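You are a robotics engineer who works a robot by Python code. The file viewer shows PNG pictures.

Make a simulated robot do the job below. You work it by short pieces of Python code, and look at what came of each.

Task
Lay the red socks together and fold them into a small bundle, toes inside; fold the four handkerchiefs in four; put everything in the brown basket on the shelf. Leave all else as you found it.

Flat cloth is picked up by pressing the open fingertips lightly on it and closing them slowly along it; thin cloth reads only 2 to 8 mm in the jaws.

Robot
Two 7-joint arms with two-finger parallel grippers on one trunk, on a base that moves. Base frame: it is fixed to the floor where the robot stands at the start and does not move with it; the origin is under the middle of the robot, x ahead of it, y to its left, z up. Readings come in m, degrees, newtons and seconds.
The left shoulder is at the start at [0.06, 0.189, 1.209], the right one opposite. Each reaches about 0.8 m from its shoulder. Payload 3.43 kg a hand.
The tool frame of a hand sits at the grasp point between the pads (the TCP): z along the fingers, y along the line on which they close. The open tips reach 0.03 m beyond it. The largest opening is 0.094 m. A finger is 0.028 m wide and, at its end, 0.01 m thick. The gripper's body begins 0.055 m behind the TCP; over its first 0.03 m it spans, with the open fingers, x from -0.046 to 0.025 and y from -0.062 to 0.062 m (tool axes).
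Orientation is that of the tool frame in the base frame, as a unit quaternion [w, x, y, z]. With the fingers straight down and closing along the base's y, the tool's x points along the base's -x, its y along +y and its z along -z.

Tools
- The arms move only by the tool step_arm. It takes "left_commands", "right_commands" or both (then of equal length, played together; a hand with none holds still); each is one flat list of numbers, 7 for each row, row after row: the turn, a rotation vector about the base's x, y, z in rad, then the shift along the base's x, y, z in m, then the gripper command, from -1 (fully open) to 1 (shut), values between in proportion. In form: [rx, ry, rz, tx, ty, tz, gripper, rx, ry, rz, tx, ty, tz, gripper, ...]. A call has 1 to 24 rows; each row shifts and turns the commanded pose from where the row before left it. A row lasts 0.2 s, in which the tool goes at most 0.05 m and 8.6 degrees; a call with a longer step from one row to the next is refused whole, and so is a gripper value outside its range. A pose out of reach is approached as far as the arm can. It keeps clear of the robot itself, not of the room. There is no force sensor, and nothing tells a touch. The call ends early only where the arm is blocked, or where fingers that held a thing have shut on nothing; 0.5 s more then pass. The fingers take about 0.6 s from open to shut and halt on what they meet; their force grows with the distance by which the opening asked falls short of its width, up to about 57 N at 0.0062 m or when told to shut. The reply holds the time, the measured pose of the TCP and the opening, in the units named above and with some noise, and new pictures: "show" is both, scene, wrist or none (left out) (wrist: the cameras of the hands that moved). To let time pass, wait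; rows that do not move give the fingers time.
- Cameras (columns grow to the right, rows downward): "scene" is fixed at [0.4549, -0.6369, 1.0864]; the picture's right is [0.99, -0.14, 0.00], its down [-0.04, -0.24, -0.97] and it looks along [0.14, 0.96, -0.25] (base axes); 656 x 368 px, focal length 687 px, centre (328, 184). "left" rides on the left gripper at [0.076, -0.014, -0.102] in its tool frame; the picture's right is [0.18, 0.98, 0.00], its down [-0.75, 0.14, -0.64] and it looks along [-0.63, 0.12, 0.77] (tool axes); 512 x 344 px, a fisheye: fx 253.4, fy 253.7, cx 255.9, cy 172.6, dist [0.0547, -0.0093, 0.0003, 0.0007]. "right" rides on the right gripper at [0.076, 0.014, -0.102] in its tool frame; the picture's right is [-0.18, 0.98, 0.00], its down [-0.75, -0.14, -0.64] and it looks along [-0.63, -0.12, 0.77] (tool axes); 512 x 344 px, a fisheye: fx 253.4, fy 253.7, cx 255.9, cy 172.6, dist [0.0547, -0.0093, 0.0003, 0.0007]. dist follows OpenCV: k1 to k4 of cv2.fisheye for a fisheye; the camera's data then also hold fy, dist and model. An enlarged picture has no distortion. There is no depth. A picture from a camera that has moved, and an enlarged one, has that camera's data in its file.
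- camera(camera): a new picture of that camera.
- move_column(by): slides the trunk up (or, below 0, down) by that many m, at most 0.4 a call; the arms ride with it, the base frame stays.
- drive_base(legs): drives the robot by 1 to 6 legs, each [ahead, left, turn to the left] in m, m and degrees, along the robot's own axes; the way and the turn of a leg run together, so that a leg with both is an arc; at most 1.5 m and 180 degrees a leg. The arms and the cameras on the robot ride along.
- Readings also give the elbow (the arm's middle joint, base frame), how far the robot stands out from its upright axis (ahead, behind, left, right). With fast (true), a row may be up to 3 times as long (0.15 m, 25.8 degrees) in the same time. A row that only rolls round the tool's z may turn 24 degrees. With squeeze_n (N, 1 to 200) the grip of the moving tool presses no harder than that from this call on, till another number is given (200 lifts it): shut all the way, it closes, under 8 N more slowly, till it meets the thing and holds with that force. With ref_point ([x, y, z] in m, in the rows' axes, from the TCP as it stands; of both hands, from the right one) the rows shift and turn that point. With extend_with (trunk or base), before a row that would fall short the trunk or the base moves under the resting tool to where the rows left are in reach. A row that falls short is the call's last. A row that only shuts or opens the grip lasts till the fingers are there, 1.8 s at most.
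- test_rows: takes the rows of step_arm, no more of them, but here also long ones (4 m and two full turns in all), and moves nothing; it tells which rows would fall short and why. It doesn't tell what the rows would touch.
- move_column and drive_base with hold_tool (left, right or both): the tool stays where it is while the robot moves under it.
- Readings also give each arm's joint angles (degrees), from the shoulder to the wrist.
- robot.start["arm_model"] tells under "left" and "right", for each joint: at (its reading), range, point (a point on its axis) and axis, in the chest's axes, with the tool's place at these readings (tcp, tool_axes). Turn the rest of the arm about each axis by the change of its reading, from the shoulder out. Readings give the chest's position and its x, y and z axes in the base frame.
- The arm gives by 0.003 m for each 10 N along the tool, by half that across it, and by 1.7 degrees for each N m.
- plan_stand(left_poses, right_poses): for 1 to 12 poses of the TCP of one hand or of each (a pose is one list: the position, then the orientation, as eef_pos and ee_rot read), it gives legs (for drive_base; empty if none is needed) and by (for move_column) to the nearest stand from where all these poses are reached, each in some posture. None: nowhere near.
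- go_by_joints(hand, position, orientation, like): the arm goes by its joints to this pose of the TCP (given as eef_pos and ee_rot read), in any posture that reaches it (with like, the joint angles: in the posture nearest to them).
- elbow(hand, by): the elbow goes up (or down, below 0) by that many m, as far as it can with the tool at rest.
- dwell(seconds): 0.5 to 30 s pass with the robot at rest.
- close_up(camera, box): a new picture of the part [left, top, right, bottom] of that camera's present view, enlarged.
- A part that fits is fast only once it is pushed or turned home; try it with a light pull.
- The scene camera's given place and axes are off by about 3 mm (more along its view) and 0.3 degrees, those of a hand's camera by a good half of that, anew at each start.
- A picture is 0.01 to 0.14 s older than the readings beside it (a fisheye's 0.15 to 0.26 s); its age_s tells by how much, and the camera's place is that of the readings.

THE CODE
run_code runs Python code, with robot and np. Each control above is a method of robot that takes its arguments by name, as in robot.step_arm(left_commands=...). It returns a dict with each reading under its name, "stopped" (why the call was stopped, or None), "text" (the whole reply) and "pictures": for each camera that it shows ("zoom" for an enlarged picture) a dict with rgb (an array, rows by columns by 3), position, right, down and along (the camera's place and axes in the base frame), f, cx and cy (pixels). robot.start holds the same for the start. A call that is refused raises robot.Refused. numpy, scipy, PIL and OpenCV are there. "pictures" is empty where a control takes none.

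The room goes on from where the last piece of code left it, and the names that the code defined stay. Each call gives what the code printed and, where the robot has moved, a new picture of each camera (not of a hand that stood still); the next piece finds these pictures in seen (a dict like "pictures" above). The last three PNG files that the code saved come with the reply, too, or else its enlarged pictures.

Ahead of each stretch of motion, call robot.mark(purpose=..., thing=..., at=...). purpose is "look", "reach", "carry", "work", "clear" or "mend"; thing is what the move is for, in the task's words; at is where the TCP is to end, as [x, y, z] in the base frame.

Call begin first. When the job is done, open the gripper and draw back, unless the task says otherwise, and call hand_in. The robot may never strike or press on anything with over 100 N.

Request:
begin()

```text
The code runs in /workdir/runs/start0.
time_s: 0.0
left_eef_pos: [0.4881, 0.1783, 1.0044]
left_ee_rot: [0.004, 0.002, 1.0, 0.001]
left_finger_gap: 0.094
left_joint angles: [-1.5, 34.3, 18.7, 90.9, -0.2, 35.7, 1.5]
left_elbow: [0.2969, 0.1831, 1.409]
right_eef_pos: [0.3339, -0.1117, 1.0068]
right_ee_rot: [0.002, 0.001, 1.0, 0.0]
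right_finger_gap: 0.094
right_joint angles: [-15.8, 14.7, 25.7, 122.6, -0.2, 16.7, 16.1]
right_elbow: [0.223, -0.1421, 1.4607]
trunk travel left (down, up): [-0.781, 0.209]
robot x, y, heading: [-0.0024, -0.0012, 0.1]
stands out: [0.53, 0.23, 0.26, 0.27]
chest position: [0.0019, 0.0004, 1.2091]
chest axes: [[1.0, 0.0, -0.0017], [0.0, 1.0, -0.0002], [0.0017, 0.0002, 1.0]]
at 0 s; pictures: scene, right, left
```

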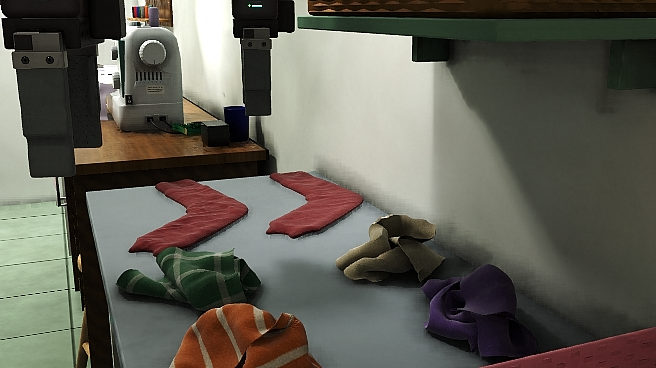

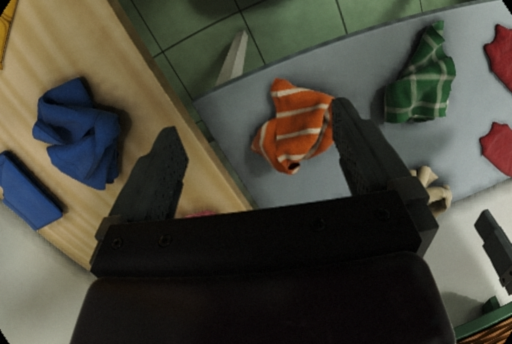

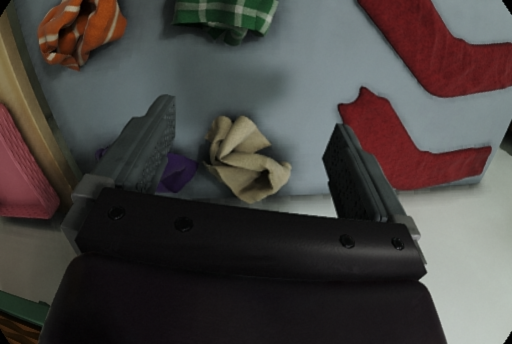

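```python
import json, os
print(robot.start.keys())
for k,v in robot.start.items():
    if k not in('pictures','text'): print(k,v)
for k,p in robot.start['pictures'].items():
    print(k,{a:b for a,b in p.items() if a!='rgb'})
from PIL import Image
import cv2
r=robot.close_up(camera='scene',box=[0,0,656,368])
print(r['text'])
p=r['pictures']['zoom'];print({a:b for a,b in p.items() if a!='rgb'},p['rgb'].shape)
print(os.listdir('.'))
print([a for a in dir(robot) if not a.startswith('_')])
```

```text
dict_keys(['stopped', 'text', 'time_s', 'left_eef_pos', 'left_ee_rot', 'left_finger_gap', 'left_joint angles', 'left_elbow', 'right_eef_pos', 'right_ee_rot', 'right_finger_gap', 'right_joint angles', 'right_elbow', 'trunk travel left (down, up)', 'robot x, y, heading', 'stands out', 'chest position', 'chest axes', 'pictures', 'arm_model'])
stopped None
time_s 0.0
left_eef_pos [0.4881, 0.1783, 1.0044]
left_ee_rot [0.004, 0.002, 1.0, 0.001]
left_finger_gap 0.094
left_joint angles [-1.5, 34.3, 18.7, 90.9, -0.2, 35.7, 1.5]
left_elbow [0.2969, 0.1831, 1.409]
right_eef_pos [0.3339, -0.1117, 1.0068]
right_ee_rot [0.002, 0.001, 1.0, 0.0]
right_finger_gap 0.094
right_joint angles [-15.8, 14.7, 25.7, 122.6, -0.2, 16.7, 16.1]
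right_elbow [0.223, -0.1421, 1.4607]
trunk travel left (down, up) [-0.781, 0.209]
robot x, y, heading [-0.0024, -0.0012, 0.1]
stands out [0.53, 0.23, 0.26, 0.27]
chest position [0.0019, 0.0004, 1.2091]
chest axes [[1.0, 0.0, -0.0017], [0.0, 1.0, -0.0002], [0.0017, 0.0002, 1.0]]
arm_model {'left': {'at': [-1.48, 34.3, 18.67, 90.86, -0.23, 35.65, 1.45], 'range': [[-129.0, 129.0], [-18.0, 155.0], [-26.0, 95.0], [2.0, 147.0], [-164.0, 164.0], [-115.0, 55.0], [-172.0, 172.0]], 'point': [[0.0582, 0.1886, -0.0995], [0.058, 0.1886, 0.0005], [0.1472, 0.1862, 0.1318], [0.2947, 0.1824, 0.2], [0.3738, 0.1804, 0.1507], [0.4826, 0.1776, 0.0024], [0.4833, 0.1778, -0.0676]], 'axis': [[-0.0017, -0.0002, 1.0], [0.0259, 0.9997, 0.0003], [0.0259, 0.9997, 0.0003], [0.0259, 0.9997, 0.0003], [-0.5913, 0.0151, 0.8063], [0.0291, 0.9996, 0.0026], [-0.0108, -0.0023, 0.9999]], 'slides': [False, False, False, False, False, False, False], 'tcp': [0.4848, 0.1781, -0.2025], 'tool_axes': [[-0.9999, 0.0038, -0.0107], [0.0038, 1.0, 0.0024], [0.0108, 0.0023, -0.9999]]}, 'right': {'at': [-15.84, 14.74, 25.73, 122.58, -0.19, 16.66, 16.08], 'range': [[-129.0, 129.0], [-18.0, 155.0], [-26.0, 95.0], [2.0, 147.0], [-164.0, 164.0], [-115.0, 55.0], [-172.0, 172.0]], 'point': [[0.0582, -0.1891, -0.0995], [0.058, -0.1891, 0.0005], [0.0966, -0.1781, 0.1541], [0.2209, -0.1428, 0.2525], [0.2773, -0.1268, 0.18], [0.3291, -0.1121, 0.0041], [0.3296, -0.1121, -0.0659]], 'axis': [[0.0017, 0.0002, -1.0], [-0.273, 0.962, -0.0003], [-0.273, 0.962, -0.0003], [-0.273, 0.962, -0.0003], [0.282, 0.0798, -0.9561], [-0.2761, 0.9611, -0.0012], [0.0067, 0.0006, -1.0]], 'slides': [False, False, False, False, False, False, False], 'tcp': [0.3305, -0.112, -0.2009], 'tool_axes': [[-1.0, 0.001, -0.0067], [0.001, 1.0, 0.0007], [0.0067, 0.0006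, -1.0]]}}
scene {'position': array([ 0.4549, -0.6369,  1.0864]), 'right': array([ 0.9896, -0.1438,  0.    ]), 'down': array([-0.0353, -0.243 , -0.9694]), 'along': array([ 0.1394,  0.9593, -0.2456]), 'f': 686.7, 'cx': 328.0, 'cy': 184.0, 'age_s': 0.103}
right {'position': array([ 0.2573, -0.0973,  1.1085]), 'right': array([0.1837, 0.9829, 0.0024]), 'down': array([ 0.7516, -0.142 ,  0.6443]), 'along': array([ 0.6335, -0.1166, -0.7649]), 'f': 253.4, 'cx': 255.9, 'cy': 172.6, 'fy': 253.7, 'dist': array([ 0.0547, -0.0093,  0.0003,  0.0007]), 'model': 'fisheye', 'age_s': 0.216}
left {'position': array([0.4113, 0.165 , 1.1076]), 'right': array([-0.1814,  0.9834,  0.002 ]), 'down': array([0.7492, 0.1369, 0.648 ]), 'along': array([ 0.637 ,  0.1191, -0.7617]), 'f': 253.4, 'cx': 255.9, 'cy': 172.6, 'fy': 253.7, 'dist': array([ 0.0547, -0.0093,  0.0003,  0.0007]), 'model': 'fisheye', 'age_s': 0.196}
1.00 times; it has an f, cx and cy of its own
{'position': array([ 0.4549, -0.6369,  1.0864]), 'right': array([ 0.9896, -0.1438,  0.    ]), 'down': array([-0.0353, -0.243 , -0.9694]), 'along': array([ 0.1394,  0.9593, -0.2456]), 'f': 686.7, 'cx': 328.0, 'cy': 184.0, 'age_s': 0.103} (368, 656, 3)
['now.json', '.link', '.new', '.mark', '.shown', 'printed.txt', 'pics']
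['Refused', 'start']
at 0 s; pictures: 002_zoom.png
```

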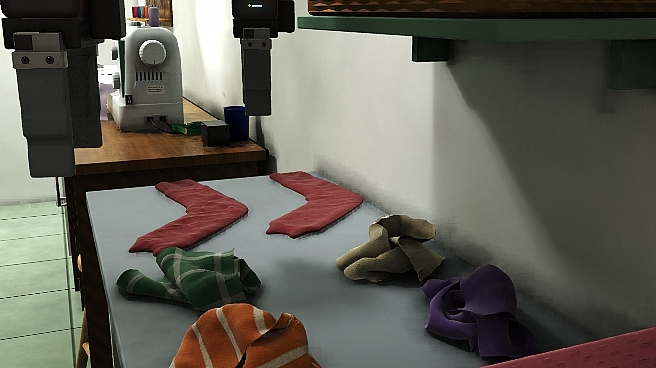

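```python
def sv(p,name,scale=1,gamma=1.0):
    a=p['rgb'] if isinstance(p,dict) else p
    if gamma!=1.0: a=(255*(a/255.)**gamma).astype(np.uint8)
    im=Image.fromarray(a)
    if scale!=1: im=im.resize((int(im.width*scale),int(im.height*scale)),Image.LANCZOS)
    im.save(name)
def cu(cam,box):
    r=robot.close_up(camera=cam,box=box)
    return r['pictures']['zoom']
Z0=cu('scene',[110,150,380,302]); Z1=cu('scene',[320,190,560,368]); Z2=cu('scene',[90,220,350,368])
print(Z0['rgb'].shape,Z1['rgb'].shape)
sv(Z0,'a.png',1.5,.8);sv(Z1,'b.png',1.5,.8);sv(Z2,'c.png',1.5,.8)
```

```text
(368, 656, 3) (368, 656, 3)
at 0 s; pictures: a.png, b.png, c.png
```

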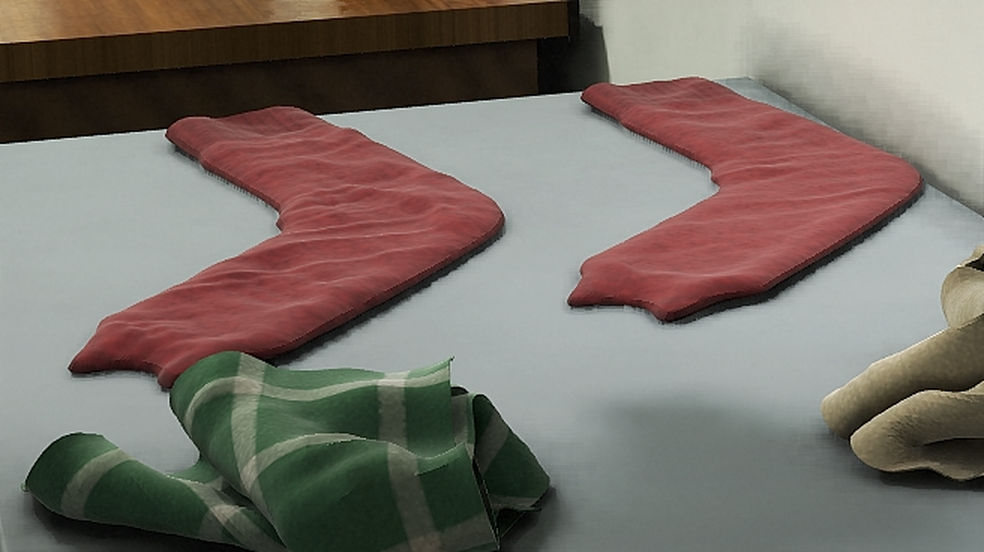

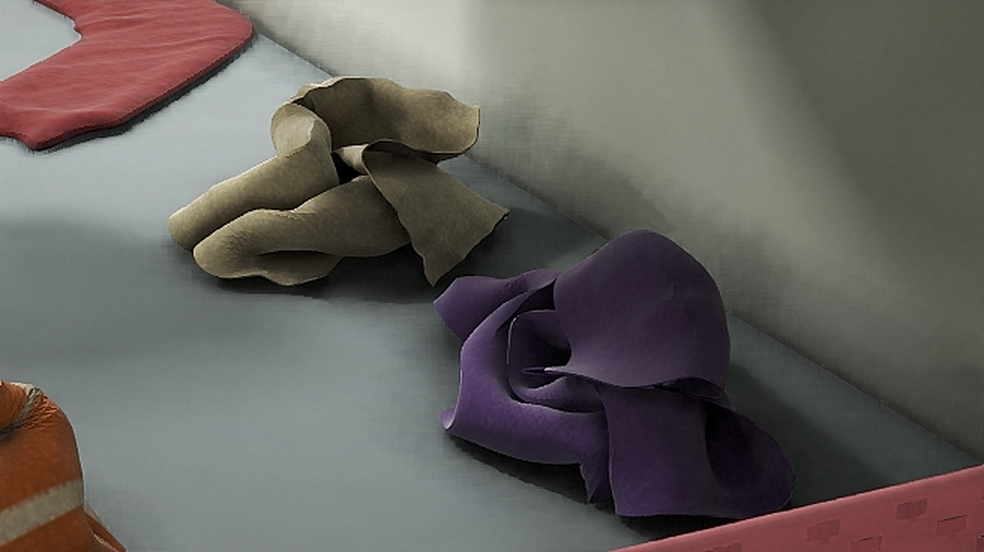

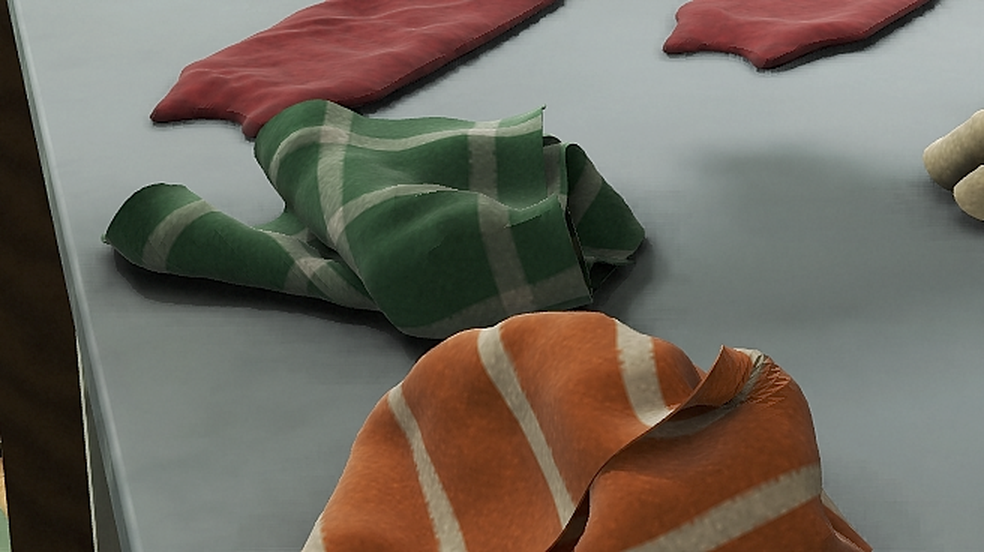

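```python
L0=robot.start['pictures']['left'];R0=robot.start['pictures']['right'];S0=robot.start['pictures']['scene']
sv(L0,'a.png',2.2,.7);sv(R0,'b.png',2.2,.7)
Z=cu('left',[320,0,512,200]);sv(Z,'c.png',1.5,.8);print({a:b for a,b in Z.items() if a!='rgb'},Z['rgb'].shape);ZL0=Z
```

```text
{'position': array([0.4113, 0.165 , 1.1076]), 'right': array([-0.1814,  0.9834,  0.002 ]), 'down': array([0.7492, 0.1369, 0.648 ]), 'along': array([ 0.637 ,  0.1191, -0.7617]), 'f': 222.6, 'cx': 34.5, 'cy': 477.1, 'age_s': 0.196} (512, 512, 3)
at 0 s; pictures: a.png, b.png, c.png
```

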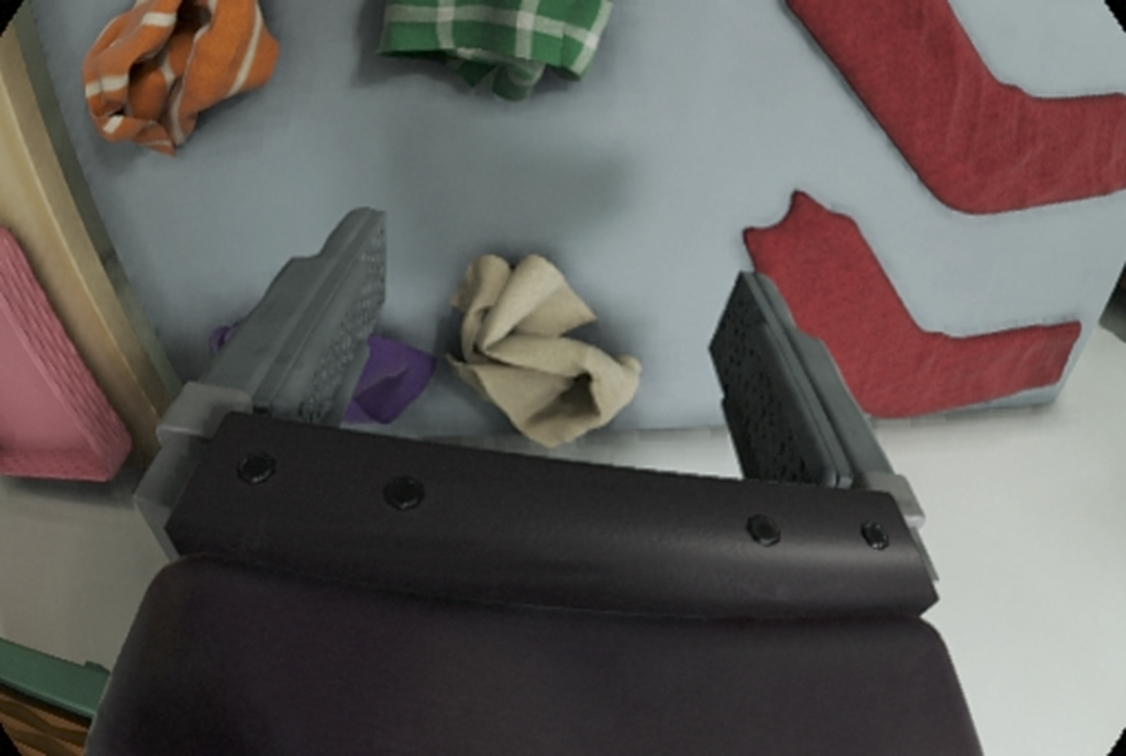

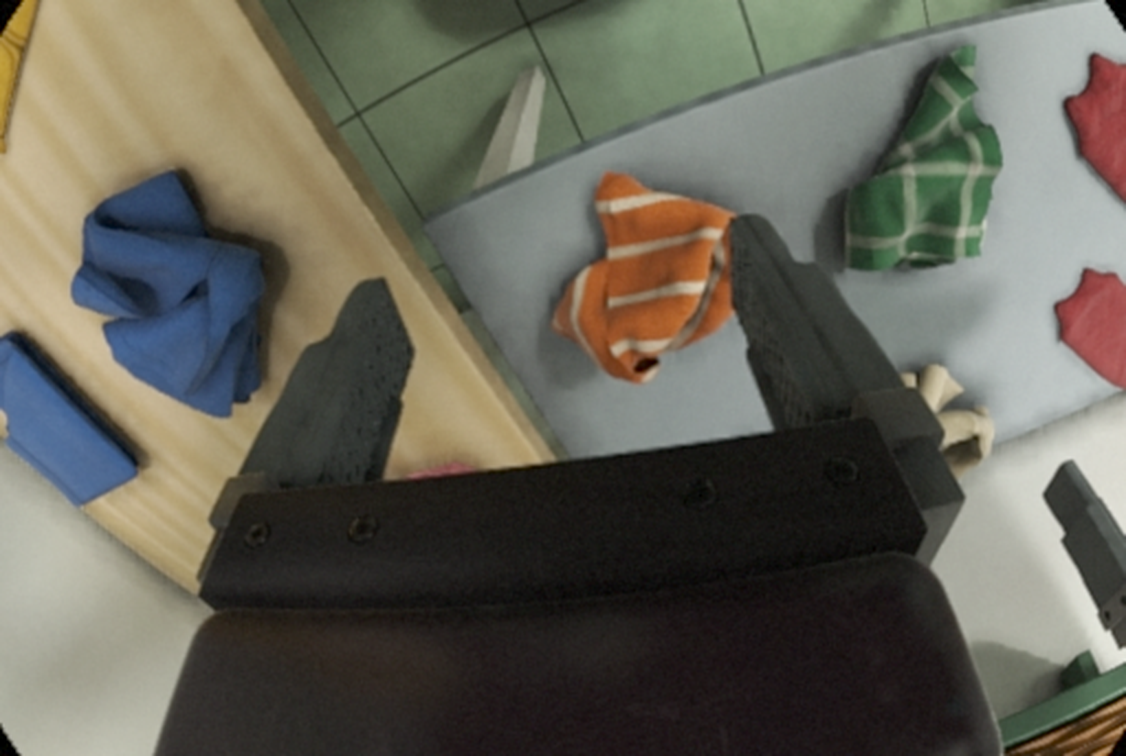

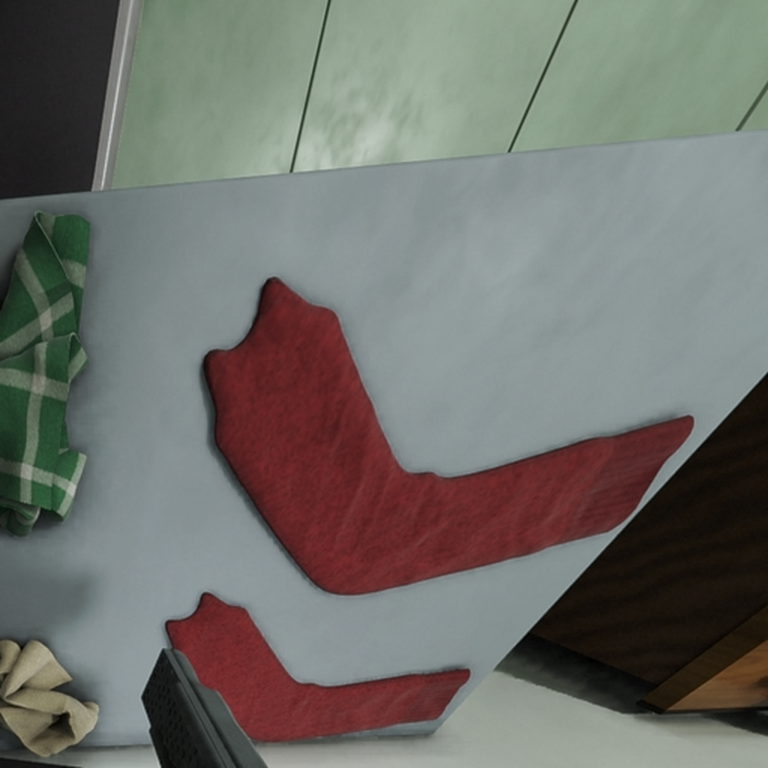

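```python
from scipy.spatial.transform import Rotation as Rot
def ray(p,u,v):
    fx=p['f'];fy=p.get('fy',fx)
    x=(u-p['cx'])/fx;y=(v-p['cy'])/fy
    if p.get('model')=='fisheye':
        td=np.hypot(x,y);k=p['dist'];t=td
        for _ in range(12):
            t=td/(1+k[0]*t**2+k[1]*t**4+k[2]*t**6+k[3]*t**8)
        s=np.sin(t)/max(td,1e-9)
        d=x*s*p['right']+y*s*p['down']+np.cos(t)*p['along']
    else:
        d=x*p['right']+y*p['down']+p['along']
    return np.array(p['position']),d/np.linalg.norm(d)
def proj(p,P):
    P=np.asarray(P,float);D=P-p['position']
    x=D@p['right'];y=D@p['down'];z=D@p['along']
    fx=p['f'];fy=p.get('fy',fx)
    if p.get('model')=='fisheye':
        r=np.hypot(x,y);t=np.arctan2(r,z);k=p['dist']
        td=t*(1+k[0]*t**2+k[1]*t**4+k[2]*t**6+k[3]*t**8)
        s=td/np.maximum(r,1e-9)
        return np.stack([p['cx']+fx*x*s,p['cy']+fy*y*s],-1)
    z=np.where(z>1e-3,z,1e-3)
    return np.stack([p['cx']+fx*x/z,p['cy']+fy*y/z],-1)
def onz(p,u,v,z):
    o,d=ray(p,u,v);return o+d*(z-o[2])/d[2]
def tri(*obs):
    A=np.zeros((3,3));b=np.zeros(3);R=[]
    for p,u,v in obs:
        o,d=ray(p,u,v);M=np.eye(3)-np.outer(d,d);A+=M;b+=M@o;R.append((o,d))
    X=np.linalg.solve(A,b)
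    return X.round(4),[round(float(np.linalg.norm(np.cross(X-o,d))),4) for o,d in R]
np.set_printoptions(precision=4,suppress=True,linewidth=160)
# sock toe tips
print(tri((Z0,72/1.5,368/1.5),(ZL0,274/1.5,279/1.5)))
print(tri((Z0,165/1.5,385/1.5),(ZL0,206/1.5,354/1.5)))
print(tri((Z0,570/1.5,303/1.5),(ZL0,206/1.5,593/1.5),(L0,797/2.2,191/2.2)))
print(tri((Z0,667/1.5,318/1.5),(ZL0,168/1.5,622/1.5),(L0,746/2.2,231/2.2),(R0,1058/2.2,306/2.2)))
print(tri((Z0,167/1.5,132/1.5),(ZL0,692/1.5,417/1.5)))
print(tri((Z0,583/1.5,96/1.5),(ZL0,469/1.5,671/1.5)))
print(tri((Z0,750/1.5,79/1.5),(L0,1056/2.2,401/2.2)))
```

```text
(array([0.3118, 0.2927, 0.7623]), [0.0001, 0.0001])
(array([0.3499, 0.265 , 0.7634]), [0.0006, 0.0006])
(array([0.5063, 0.3446, 0.7627]), [0.0019, 0.0013, 0.0011])
(array([0.5432, 0.3196, 0.7623]), [0.001, 0.0012, 0.0015, 0.0015])
(array([0.3138, 0.6471, 0.7651]), [0.0, 0.0])
(array([0.5346, 0.7031, 0.7643]), [0.0024, 0.0024])
(array([0.6356, 0.7735, 0.7541]), [0.0017, 0.0017])
at 0 s; pictures: none, as the robot has not moved
```

```python
def ortho(p,z,xr=(0.1,0.8),yr=(-0.4,0.85),res=0.001,gamma=0.8,grid=0.05):
    # image up = +x, image left = +y
    xs=np.arange(xr[1],xr[0],-res);ys=np.arange(yr[1],yr[0],-res)
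    X,Y=np.meshgrid(xs,ys,indexing='ij')
    uv=proj(p,np.stack([X,Y,np.full_like(X,z)],-1)).astype(np.float32)
    a=cv2.remap(p['rgb'],uv[...,0],uv[...,1],cv2.INTER_CUBIC,borderValue=0)
    a=(255*(a/255.)**gamma).astype(np.uint8).copy()
    if grid: a=addgrid(a,xr,yr,res,grid)
    return a
def addgrid(a,xr,yr,res,grid):
    ov=a.copy()
    for x in np.arange(np.ceil(xr[0]/grid-1e-6)*grid,xr[1],grid):
        r=int(round((xr[1]-x)/res));cv2.line(ov,(0,r),(a.shape[1],r),(255,255,0),1)
    for y in np.arange(np.ceil(yr[0]/grid-1e-6)*grid,yr[1],grid):
        c=int(round((yr[1]-y)/res));cv2.line(ov,(c,0),(c,a.shape[0]),(255,255,0),1)
    a=cv2.addWeighted(ov,.28,a,.72,0)
    for x in np.arange(np.ceil(xr[0]/grid-1e-6)*grid,xr[1],grid):
        r=int(round((xr[1]-x)/res));cv2.putText(a,'%.2f'%x,(2,r-2),0,.4,(0,255,255),1,cv2.LINE_AA)
    for y in np.arange(np.ceil(yr[0]/grid-1e-6)*grid,yr[1],grid):
        c=int(round((yr[1]-y)/res));cv2.putText(a,'%.2f'%y,(c+2,12),0,.4,(0,255,255),1,cv2.LINE_AA)
    return a
sv(ortho(L0,.76),'a.png');sv(ortho(R0,.76,yr=(-.7,.55)),'b.png');sv(ortho(S0,.76),'c.png')
```

```text
at 0 s; pictures: a.png, b.png, c.png
```

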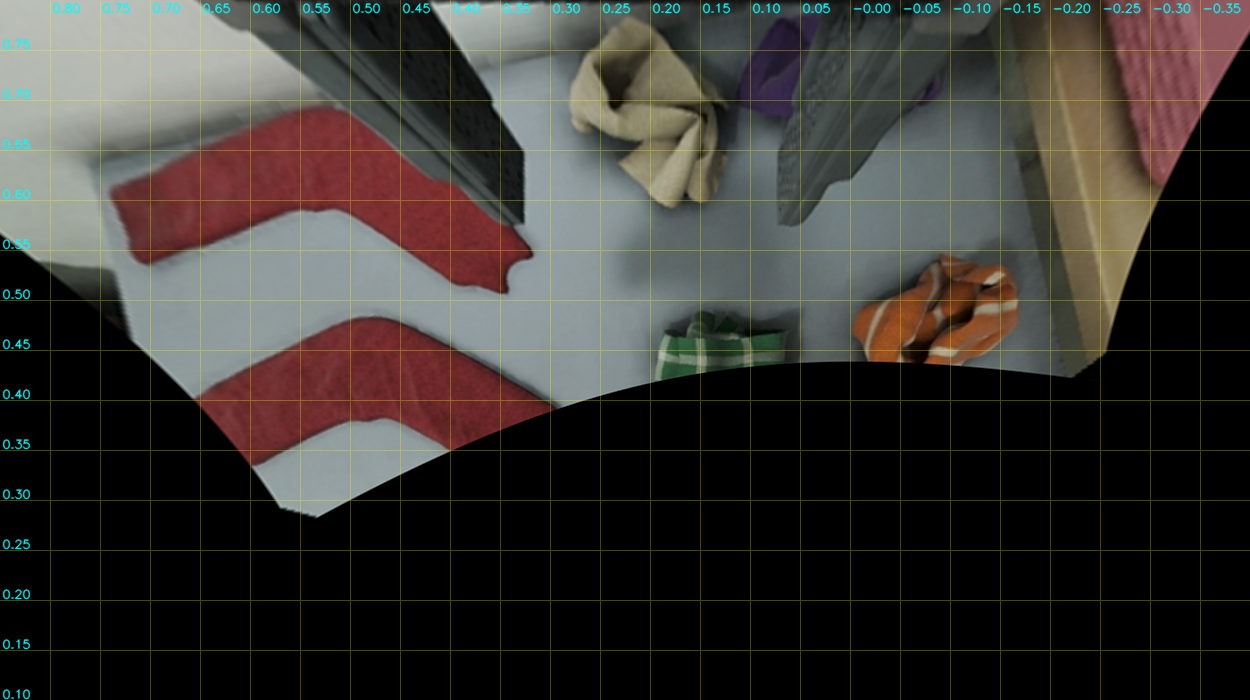

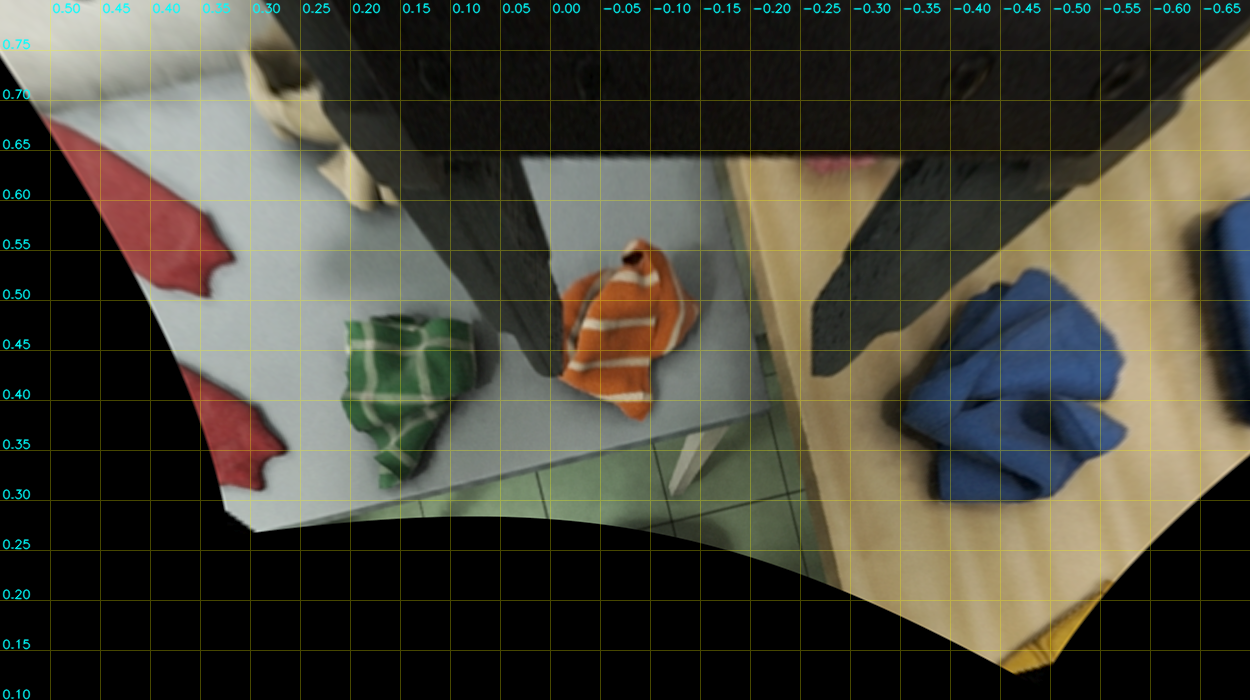

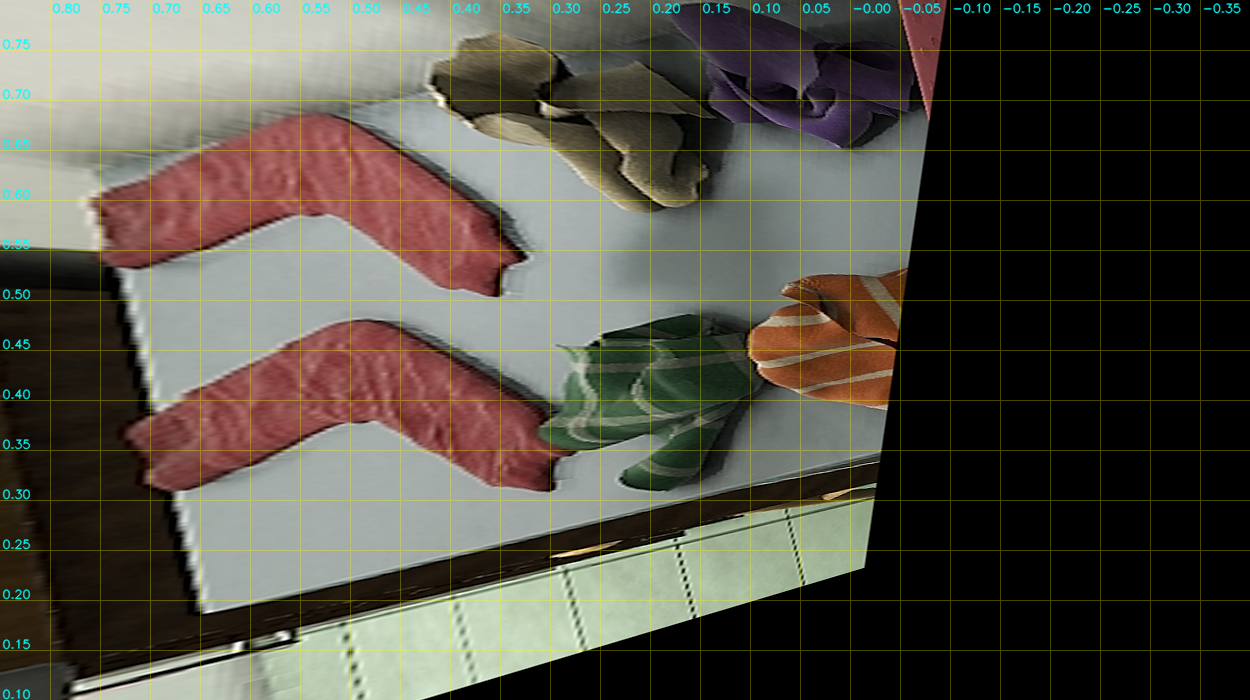

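```python
Z3=cu('scene',[280,0,656,120]);sv(Z3,'a.png',1.5,.55);print({a:b for a,b in Z3.items() if a!='rgb'})
ZR1=cu('right',[380,220,512,344]);sv(ZR1,'b.png',1.5,.6);print({a:b for a,b in ZR1.items() if a!='rgb'})
ZL1=cu('left',[0,220,120,344]);sv(ZL1,'c.png',1.5,.6);print({a:b for a,b in ZL1.items() if a!='rgb'})
```

```text
{'position': array([ 0.4549, -0.6369,  1.0864]), 'right': array([ 0.9896, -0.1438,  0.    ]), 'down': array([-0.0353, -0.243 , -0.9694]), 'along': array([ 0.1394,  0.9593, -0.2456]), 'f': 1198.1, 'cx': 83.7, 'cy': 321.0, 'age_s': 0.103}
{'position': array([ 0.2573, -0.0973,  1.1085]), 'right': array([0.1837, 0.9829, 0.0024]), 'down': array([ 0.7516, -0.142 ,  0.6443]), 'along': array([ 0.6335, -0.1166, -0.7649]), 'f': 263.7, 'cx': -53.6, 'cy': -53.6, 'age_s': 0.216}
{'position': array([0.4113, 0.165 , 1.1076]), 'right': array([-0.1814,  0.9834,  0.002 ]), 'down': array([0.7492, 0.1369, 0.648 ]), 'along': array([ 0.637 ,  0.1191, -0.7617]), 'f': 264.0, 'cx': 566.1, 'cy': -54.5, 'age_s': 0.196}
at 0 s; pictures: a.png, b.png, c.png
```

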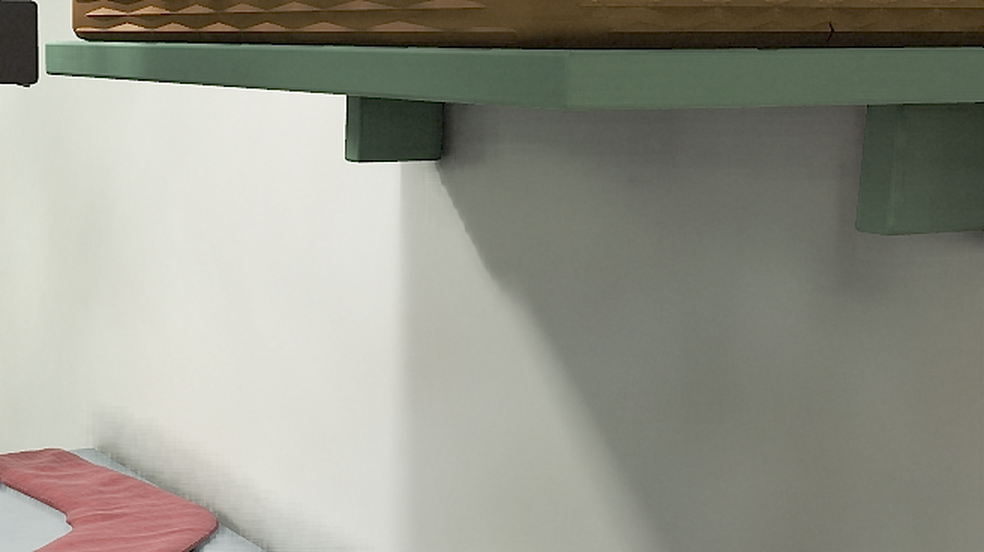

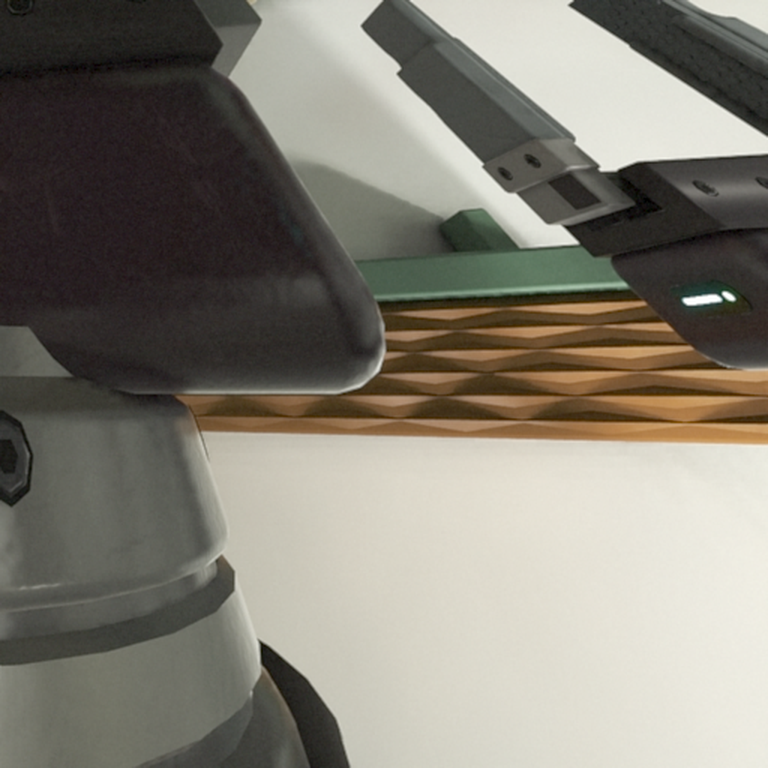

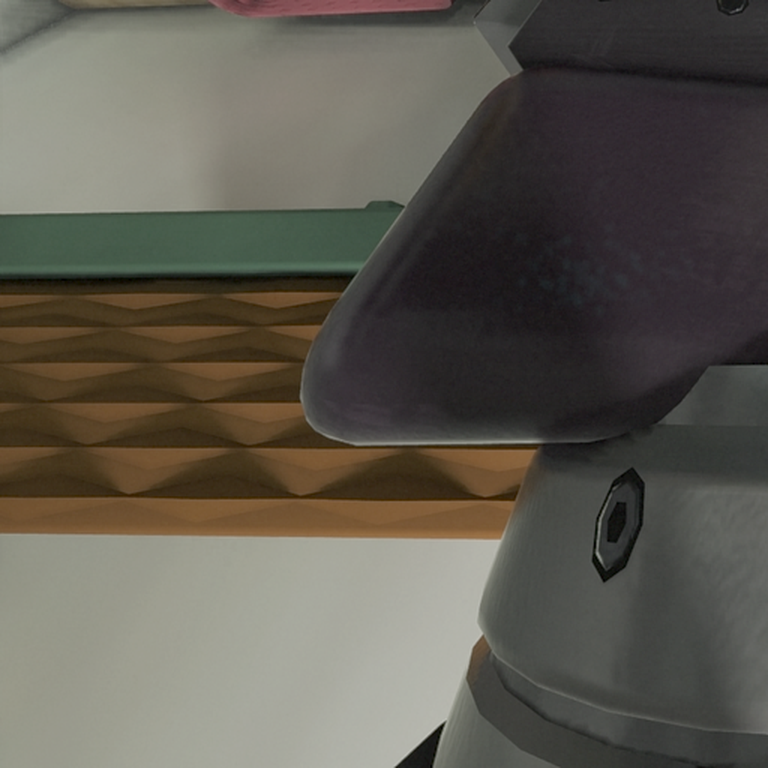

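```python
ZT=0.757
for uv in [(86,191),(114,367),(315,171),(100,280)]:
    print(onz(S0,*uv,ZT))
for uv in [(424,224),(1098,2),(760,75),(555,452)]:
    print(onz(R0,uv[0]/2.2,uv[1]/2.2,ZT))
TH=np.radians(13.1)
U=np.array([np.cos(TH),np.sin(TH),0]);V=np.array([-np.sin(TH),np.cos(TH),0]);W=np.array([0,0,1.])
def toT(P):P=np.asarray(P);return np.array([P@U,P@V,P[2]])
def toB(q):return q[0]*U+q[1]*V+q[2]*W
def line_uz(obs):
    A=[];b=[]
    for p,u,v in obs:
        o,d=ray(p,u,v);o=toT(o);d=toT(d)
        n=np.array([-d[2],d[0]]);n/=np.linalg.norm(n);A.append(n);b.append(n@o[[0,2]])
    A=np.array(A);b=np.array(b);x=np.linalg.lstsq(A,b,rcond=None)[0];return x,A@x-b
s=1/1.5
print('shelf low edge',line_uz([(Z3,48*s,73*s),(Z3,567*s,108*s),(ZR1,400*s,259*s),(ZR1,570*s,247*s),(ZL1,10*s,214*s),(ZL1,350*s,210*s)]))
print('shelf top edge',line_uz([(Z3,48*s,44*s),(Z3,567*s,50*s),(ZR1,400*s,303*s),(ZR1,600*s,291*s),(ZL1,10*s,279*s),(ZL1,340*s,274*s)]))
print('rim',line_uz([(ZR1,250*s,432*s),(ZR1,750*s,444*s),(ZL1,10*s,533*s),(ZL1,480*s,539*s)]))
def onu(p,u,v,uu):
    o,d=ray(p,u,v);o=toT(o);d=toT(d);return o+d*(uu-o[0])/d[0]
```

```text
[0.1845 0.6621 0.757 ]
[ 0.3383 -0.0229  0.757 ]
[0.6308 0.7642 0.757 ]
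[0.2871 0.2041 0.757 ]
[ 0.3929 -0.2192  0.757 ]
[0.2712 0.2922 0.757 ]
[0.3299 0.0135 0.757 ]
[ 0.6333 -0.1743  0.757 ]
shelf low edge (array([0.6209, 1.0612]), array([-0.0007, -0.0015,  0.0016,  0.0015, -0.0002, -0.0007]))
shelf top edge (array([0.6485, 1.0768]), array([ 0.0005, -0.0021,  0.0012,  0.0021, -0.001 , -0.0006]))
rim (array([0.5298, 1.1204]), array([ 0.0001, -0.0001,  0.0001, -0.0001]))
at 0 s; pictures: none, as the robot has not moved
```

```python
print('bracket wall end',onu(Z3,441*s,159*s,0.79), toT(tri((Z3,441*s,159*s),(ZR1,440*s,225*s))[0]))
print('bracket front',toT(tri((Z3,361*s,162*s),(ZR1,466*s,209*s))[0]),tri((Z3,361*s,162*s),(ZR1,466*s,209*s))[1])
print('r bracket front',toT(tri((Z3,888*s,236*s),(ZL1,370*s,202*s))[0]),tri((Z3,888*s,236*s),(ZL1,370*s,202*s))[1])
ZL2=cu('left',[0,172,256,344]);sv(ZL2,'a.png',1.5,.6);print({a:b for a,b in ZL2.items() if a!='rgb'})
ZL3=cu('left',[300,172,512,344]);sv(ZL3,'b.png',1.5,.6)
ZR2=cu('right',[300,172,512,344]);sv(ZR2,'c.png',1.5,.6)
```

```text
bracket wall end [0.79   0.088  1.0203] [0.7889 0.0863 1.0199]
bracket front [0.7448 0.0904 1.019 ] [0.0009, 0.0009]
r bracket front [ 0.7416 -0.2705  1.024 ] [0.0034, 0.0034]
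{'position': array([0.4113, 0.165 , 1.1076]), 'right': array([-0.1814,  0.9834,  0.002 ]), 'down': array([0.7492, 0.1369, 0.648 ]), 'along': array([ 0.637 ,  0.1191, -0.7617]), 'f': 238.4, 'cx': 511.0, 'cy': 0.6, 'age_s': 0.196}
at 0 s; pictures: a.png, b.png, c.png
```

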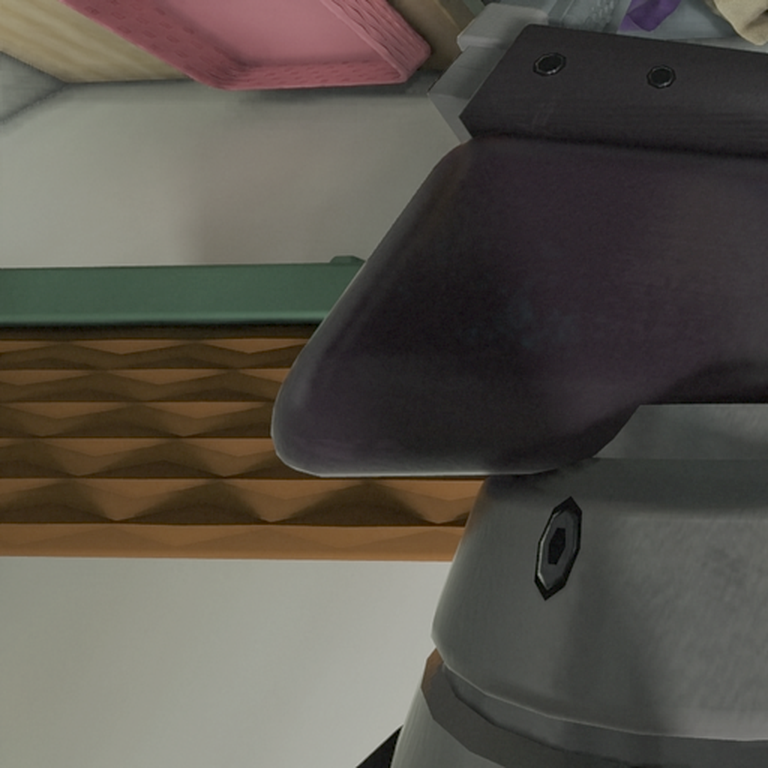

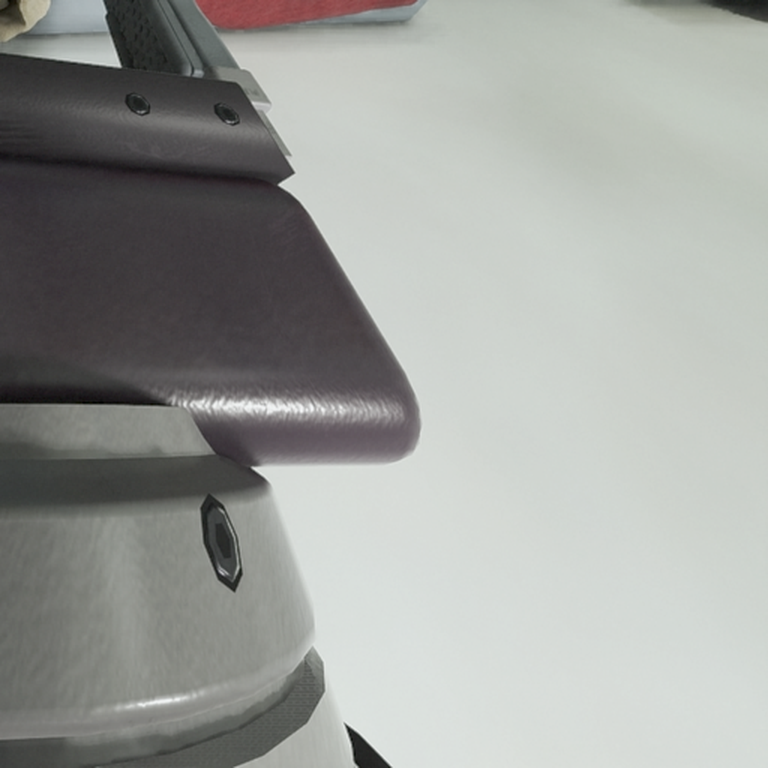

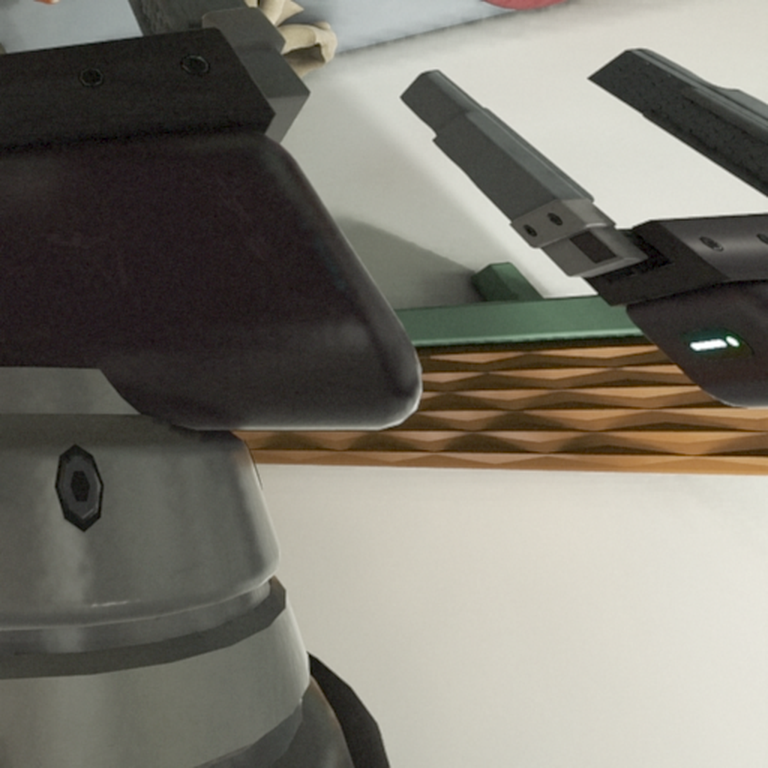

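```python
print(onu(Z3,861*s,230*s,0.7448),onu(Z3,888*s,236*s,0.7448),onu(Z3,346*s,160*s,0.7448),onu(Z3,361*s,162*s,0.7448))
for uu in [0.50,0.52,0.54,0.56,0.58,0.60]:
    print(uu,onu(Z3,48*s,73*s,uu),onu(Z3,48*s,44*s,uu),onu(Z3,567*s,108*s,uu),onu(Z3,567*s,50*s,uu),'basket',onu(Z3,75*s,20*s,uu+.01),onu(Z3,530*s,20*s,uu+.01),'rim',onu(ZL1,10*s,533*s,uu+.01)[2].round(4),onu(ZR1,250*s,432*s,uu+.01)[2].round(4))
print(toT(S0['position']))
```

```text
[ 0.7448 -0.2541  1.0207] [ 0.7448 -0.2663  1.02  ] [0.7448 0.1061 1.0198] [0.7448 0.0901 1.0199]
0.5 [ 0.5    -0.1374  1.0712] [ 0.5    -0.1377  1.0806] [ 0.5    -0.4349  1.0716] [ 0.5    -0.4338  1.0821] basket [ 0.51   -0.1368  1.0884] [ 0.51   -0.4062  1.0876] rim 1.1176 1.1195
0.52 [ 0.52   -0.0792  1.0696] [ 0.52   -0.0795  1.08  ] [ 0.52   -0.4062  1.0701] [ 0.52   -0.4051  1.0817] basket [ 0.53   -0.0812  1.0886] [ 0.53   -0.3762  1.0877] rim 1.1204 1.1203
0.54 [ 0.54   -0.021   1.0681] [ 0.54   -0.0213  1.0795] [ 0.54   -0.3776  1.0687] [ 0.54   -0.3763  1.0813] basket [ 0.55   -0.0257  1.0888] [ 0.55   -0.3461  1.0878] rim 1.1231 1.1211
0.56 [0.56   0.0372 1.0666] [0.56   0.0368 1.0789] [ 0.56   -0.3489  1.0672] [ 0.56   -0.3475  1.0808] basket [0.57   0.0298 1.089 ] [ 0.57   -0.3161  1.0879] rim 1.1259 1.1219
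0.58 [0.58   0.0955 1.0651] [0.58   0.095  1.0783] [ 0.58   -0.3202  1.0657] [ 0.58   -0.3187  1.0804] basket [0.59   0.0853 1.0892] [ 0.59   -0.2861  1.0881] rim 1.1287 1.1226
0.6 [0.6    0.1537 1.0636] [0.6    0.1532 1.0778] [ 0.6    -0.2916  1.0643] [ 0.6  -0.29  1.08] basket [0.61   0.1409 1.0894] [ 0.61   -0.256   1.0882] rim 1.1315 1.1234
[ 0.2987 -0.7234  1.0864]
at 0 s; pictures: none, as the robot has not moved
```

```python
print('leg foot',toT(onz(R0,540/2.2,68/2.2,0)))
for z in (0,0.1,0.2,0.3):
    print(z,onz(ZL0,138*s,2*s,z),onz(ZL0,108*s,188*s,z))
ZL4=cu('left',[0,0,256,100]);sv(ZL4,'a.png',1.5,.7)
ZR3=cu('right',[256,0,512,100]);sv(ZR3,'b.png',1.5,.7);
ZR4=cu('right',[0,0,256,172]);sv(ZR4,'c.png',1.5,.7);
```

```text
leg foot [ 0.3654 -0.2575  0.    ]
0 [-0.1105  0.2066  0.    ] [ 0.053   0.2075 -0.    ]
0.1 [-0.0634  0.2028  0.1   ] [0.0854 0.2036 0.1   ]
0.2 [-0.0163  0.1991  0.2   ] [0.1177 0.1998 0.2   ]
0.3 [0.0308 0.1953 0.3   ] [0.1501 0.196  0.3   ]
at 0 s; pictures: a.png, b.png, c.png
```

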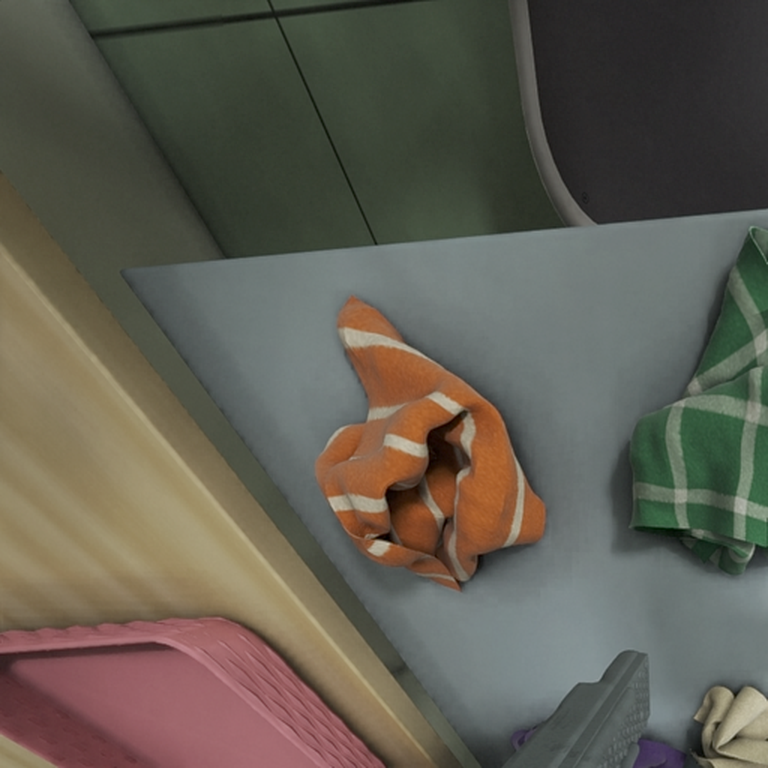

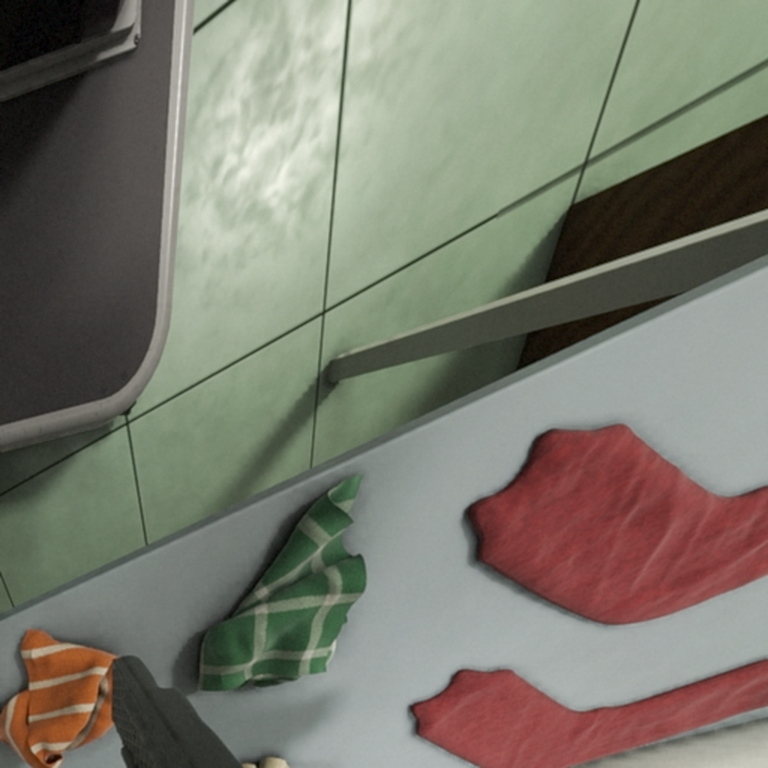

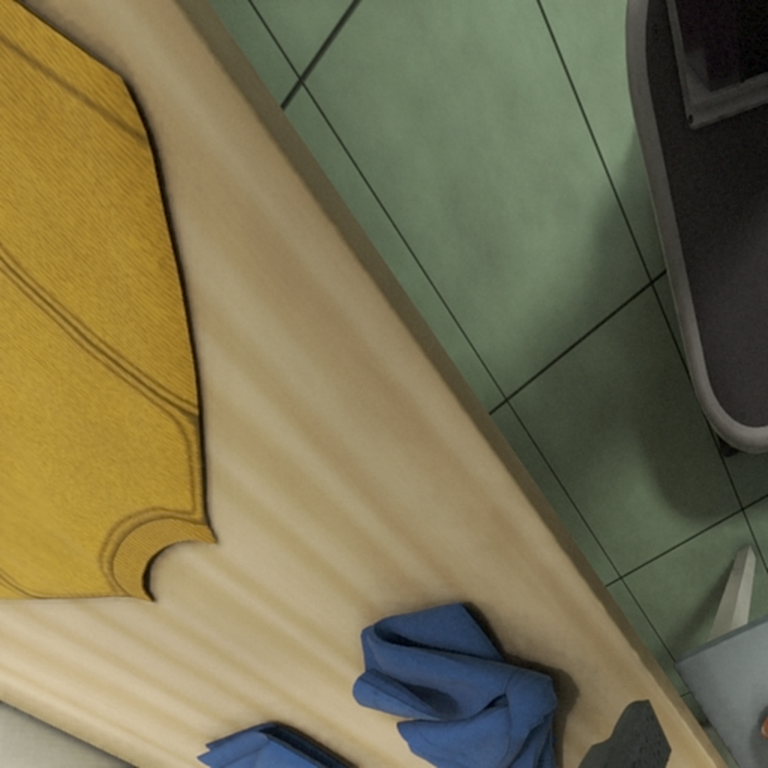

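```python
A=cu('right',[0,60,140,240]);sv(A,'a.png',1.7,.7)
A=cu('right',[240,10,470,190]);sv(A,'b.png',1.7,.7)
A=cu('left',[80,90,310,220]);sv(A,'c.png',1.7,.7)
for z in (0.1,0.15):
    print(onz(ZR3,60*s,440*s,z),onz(ZR3,170*s,300*s,z))
print('leg',toT(onz(ZR3,333*s,378*s,0)))
print('column',[onz(ZR3,138*s,45*s,z) for z in (0.12,0.2)])
```

```text
[0.2399 0.0362 0.1   ] [0.0935 0.2398 0.1   ]
[0.2407 0.0296 0.15  ] [0.1016 0.2231 0.15  ]
leg [0.3821 0.552  0.    ]
column [array([-0.1317,  0.166 ,  0.12  ]), array([-0.1002,  0.1447,  0.2   ])]
at 0 s; pictures: a.png, b.png, c.png
```

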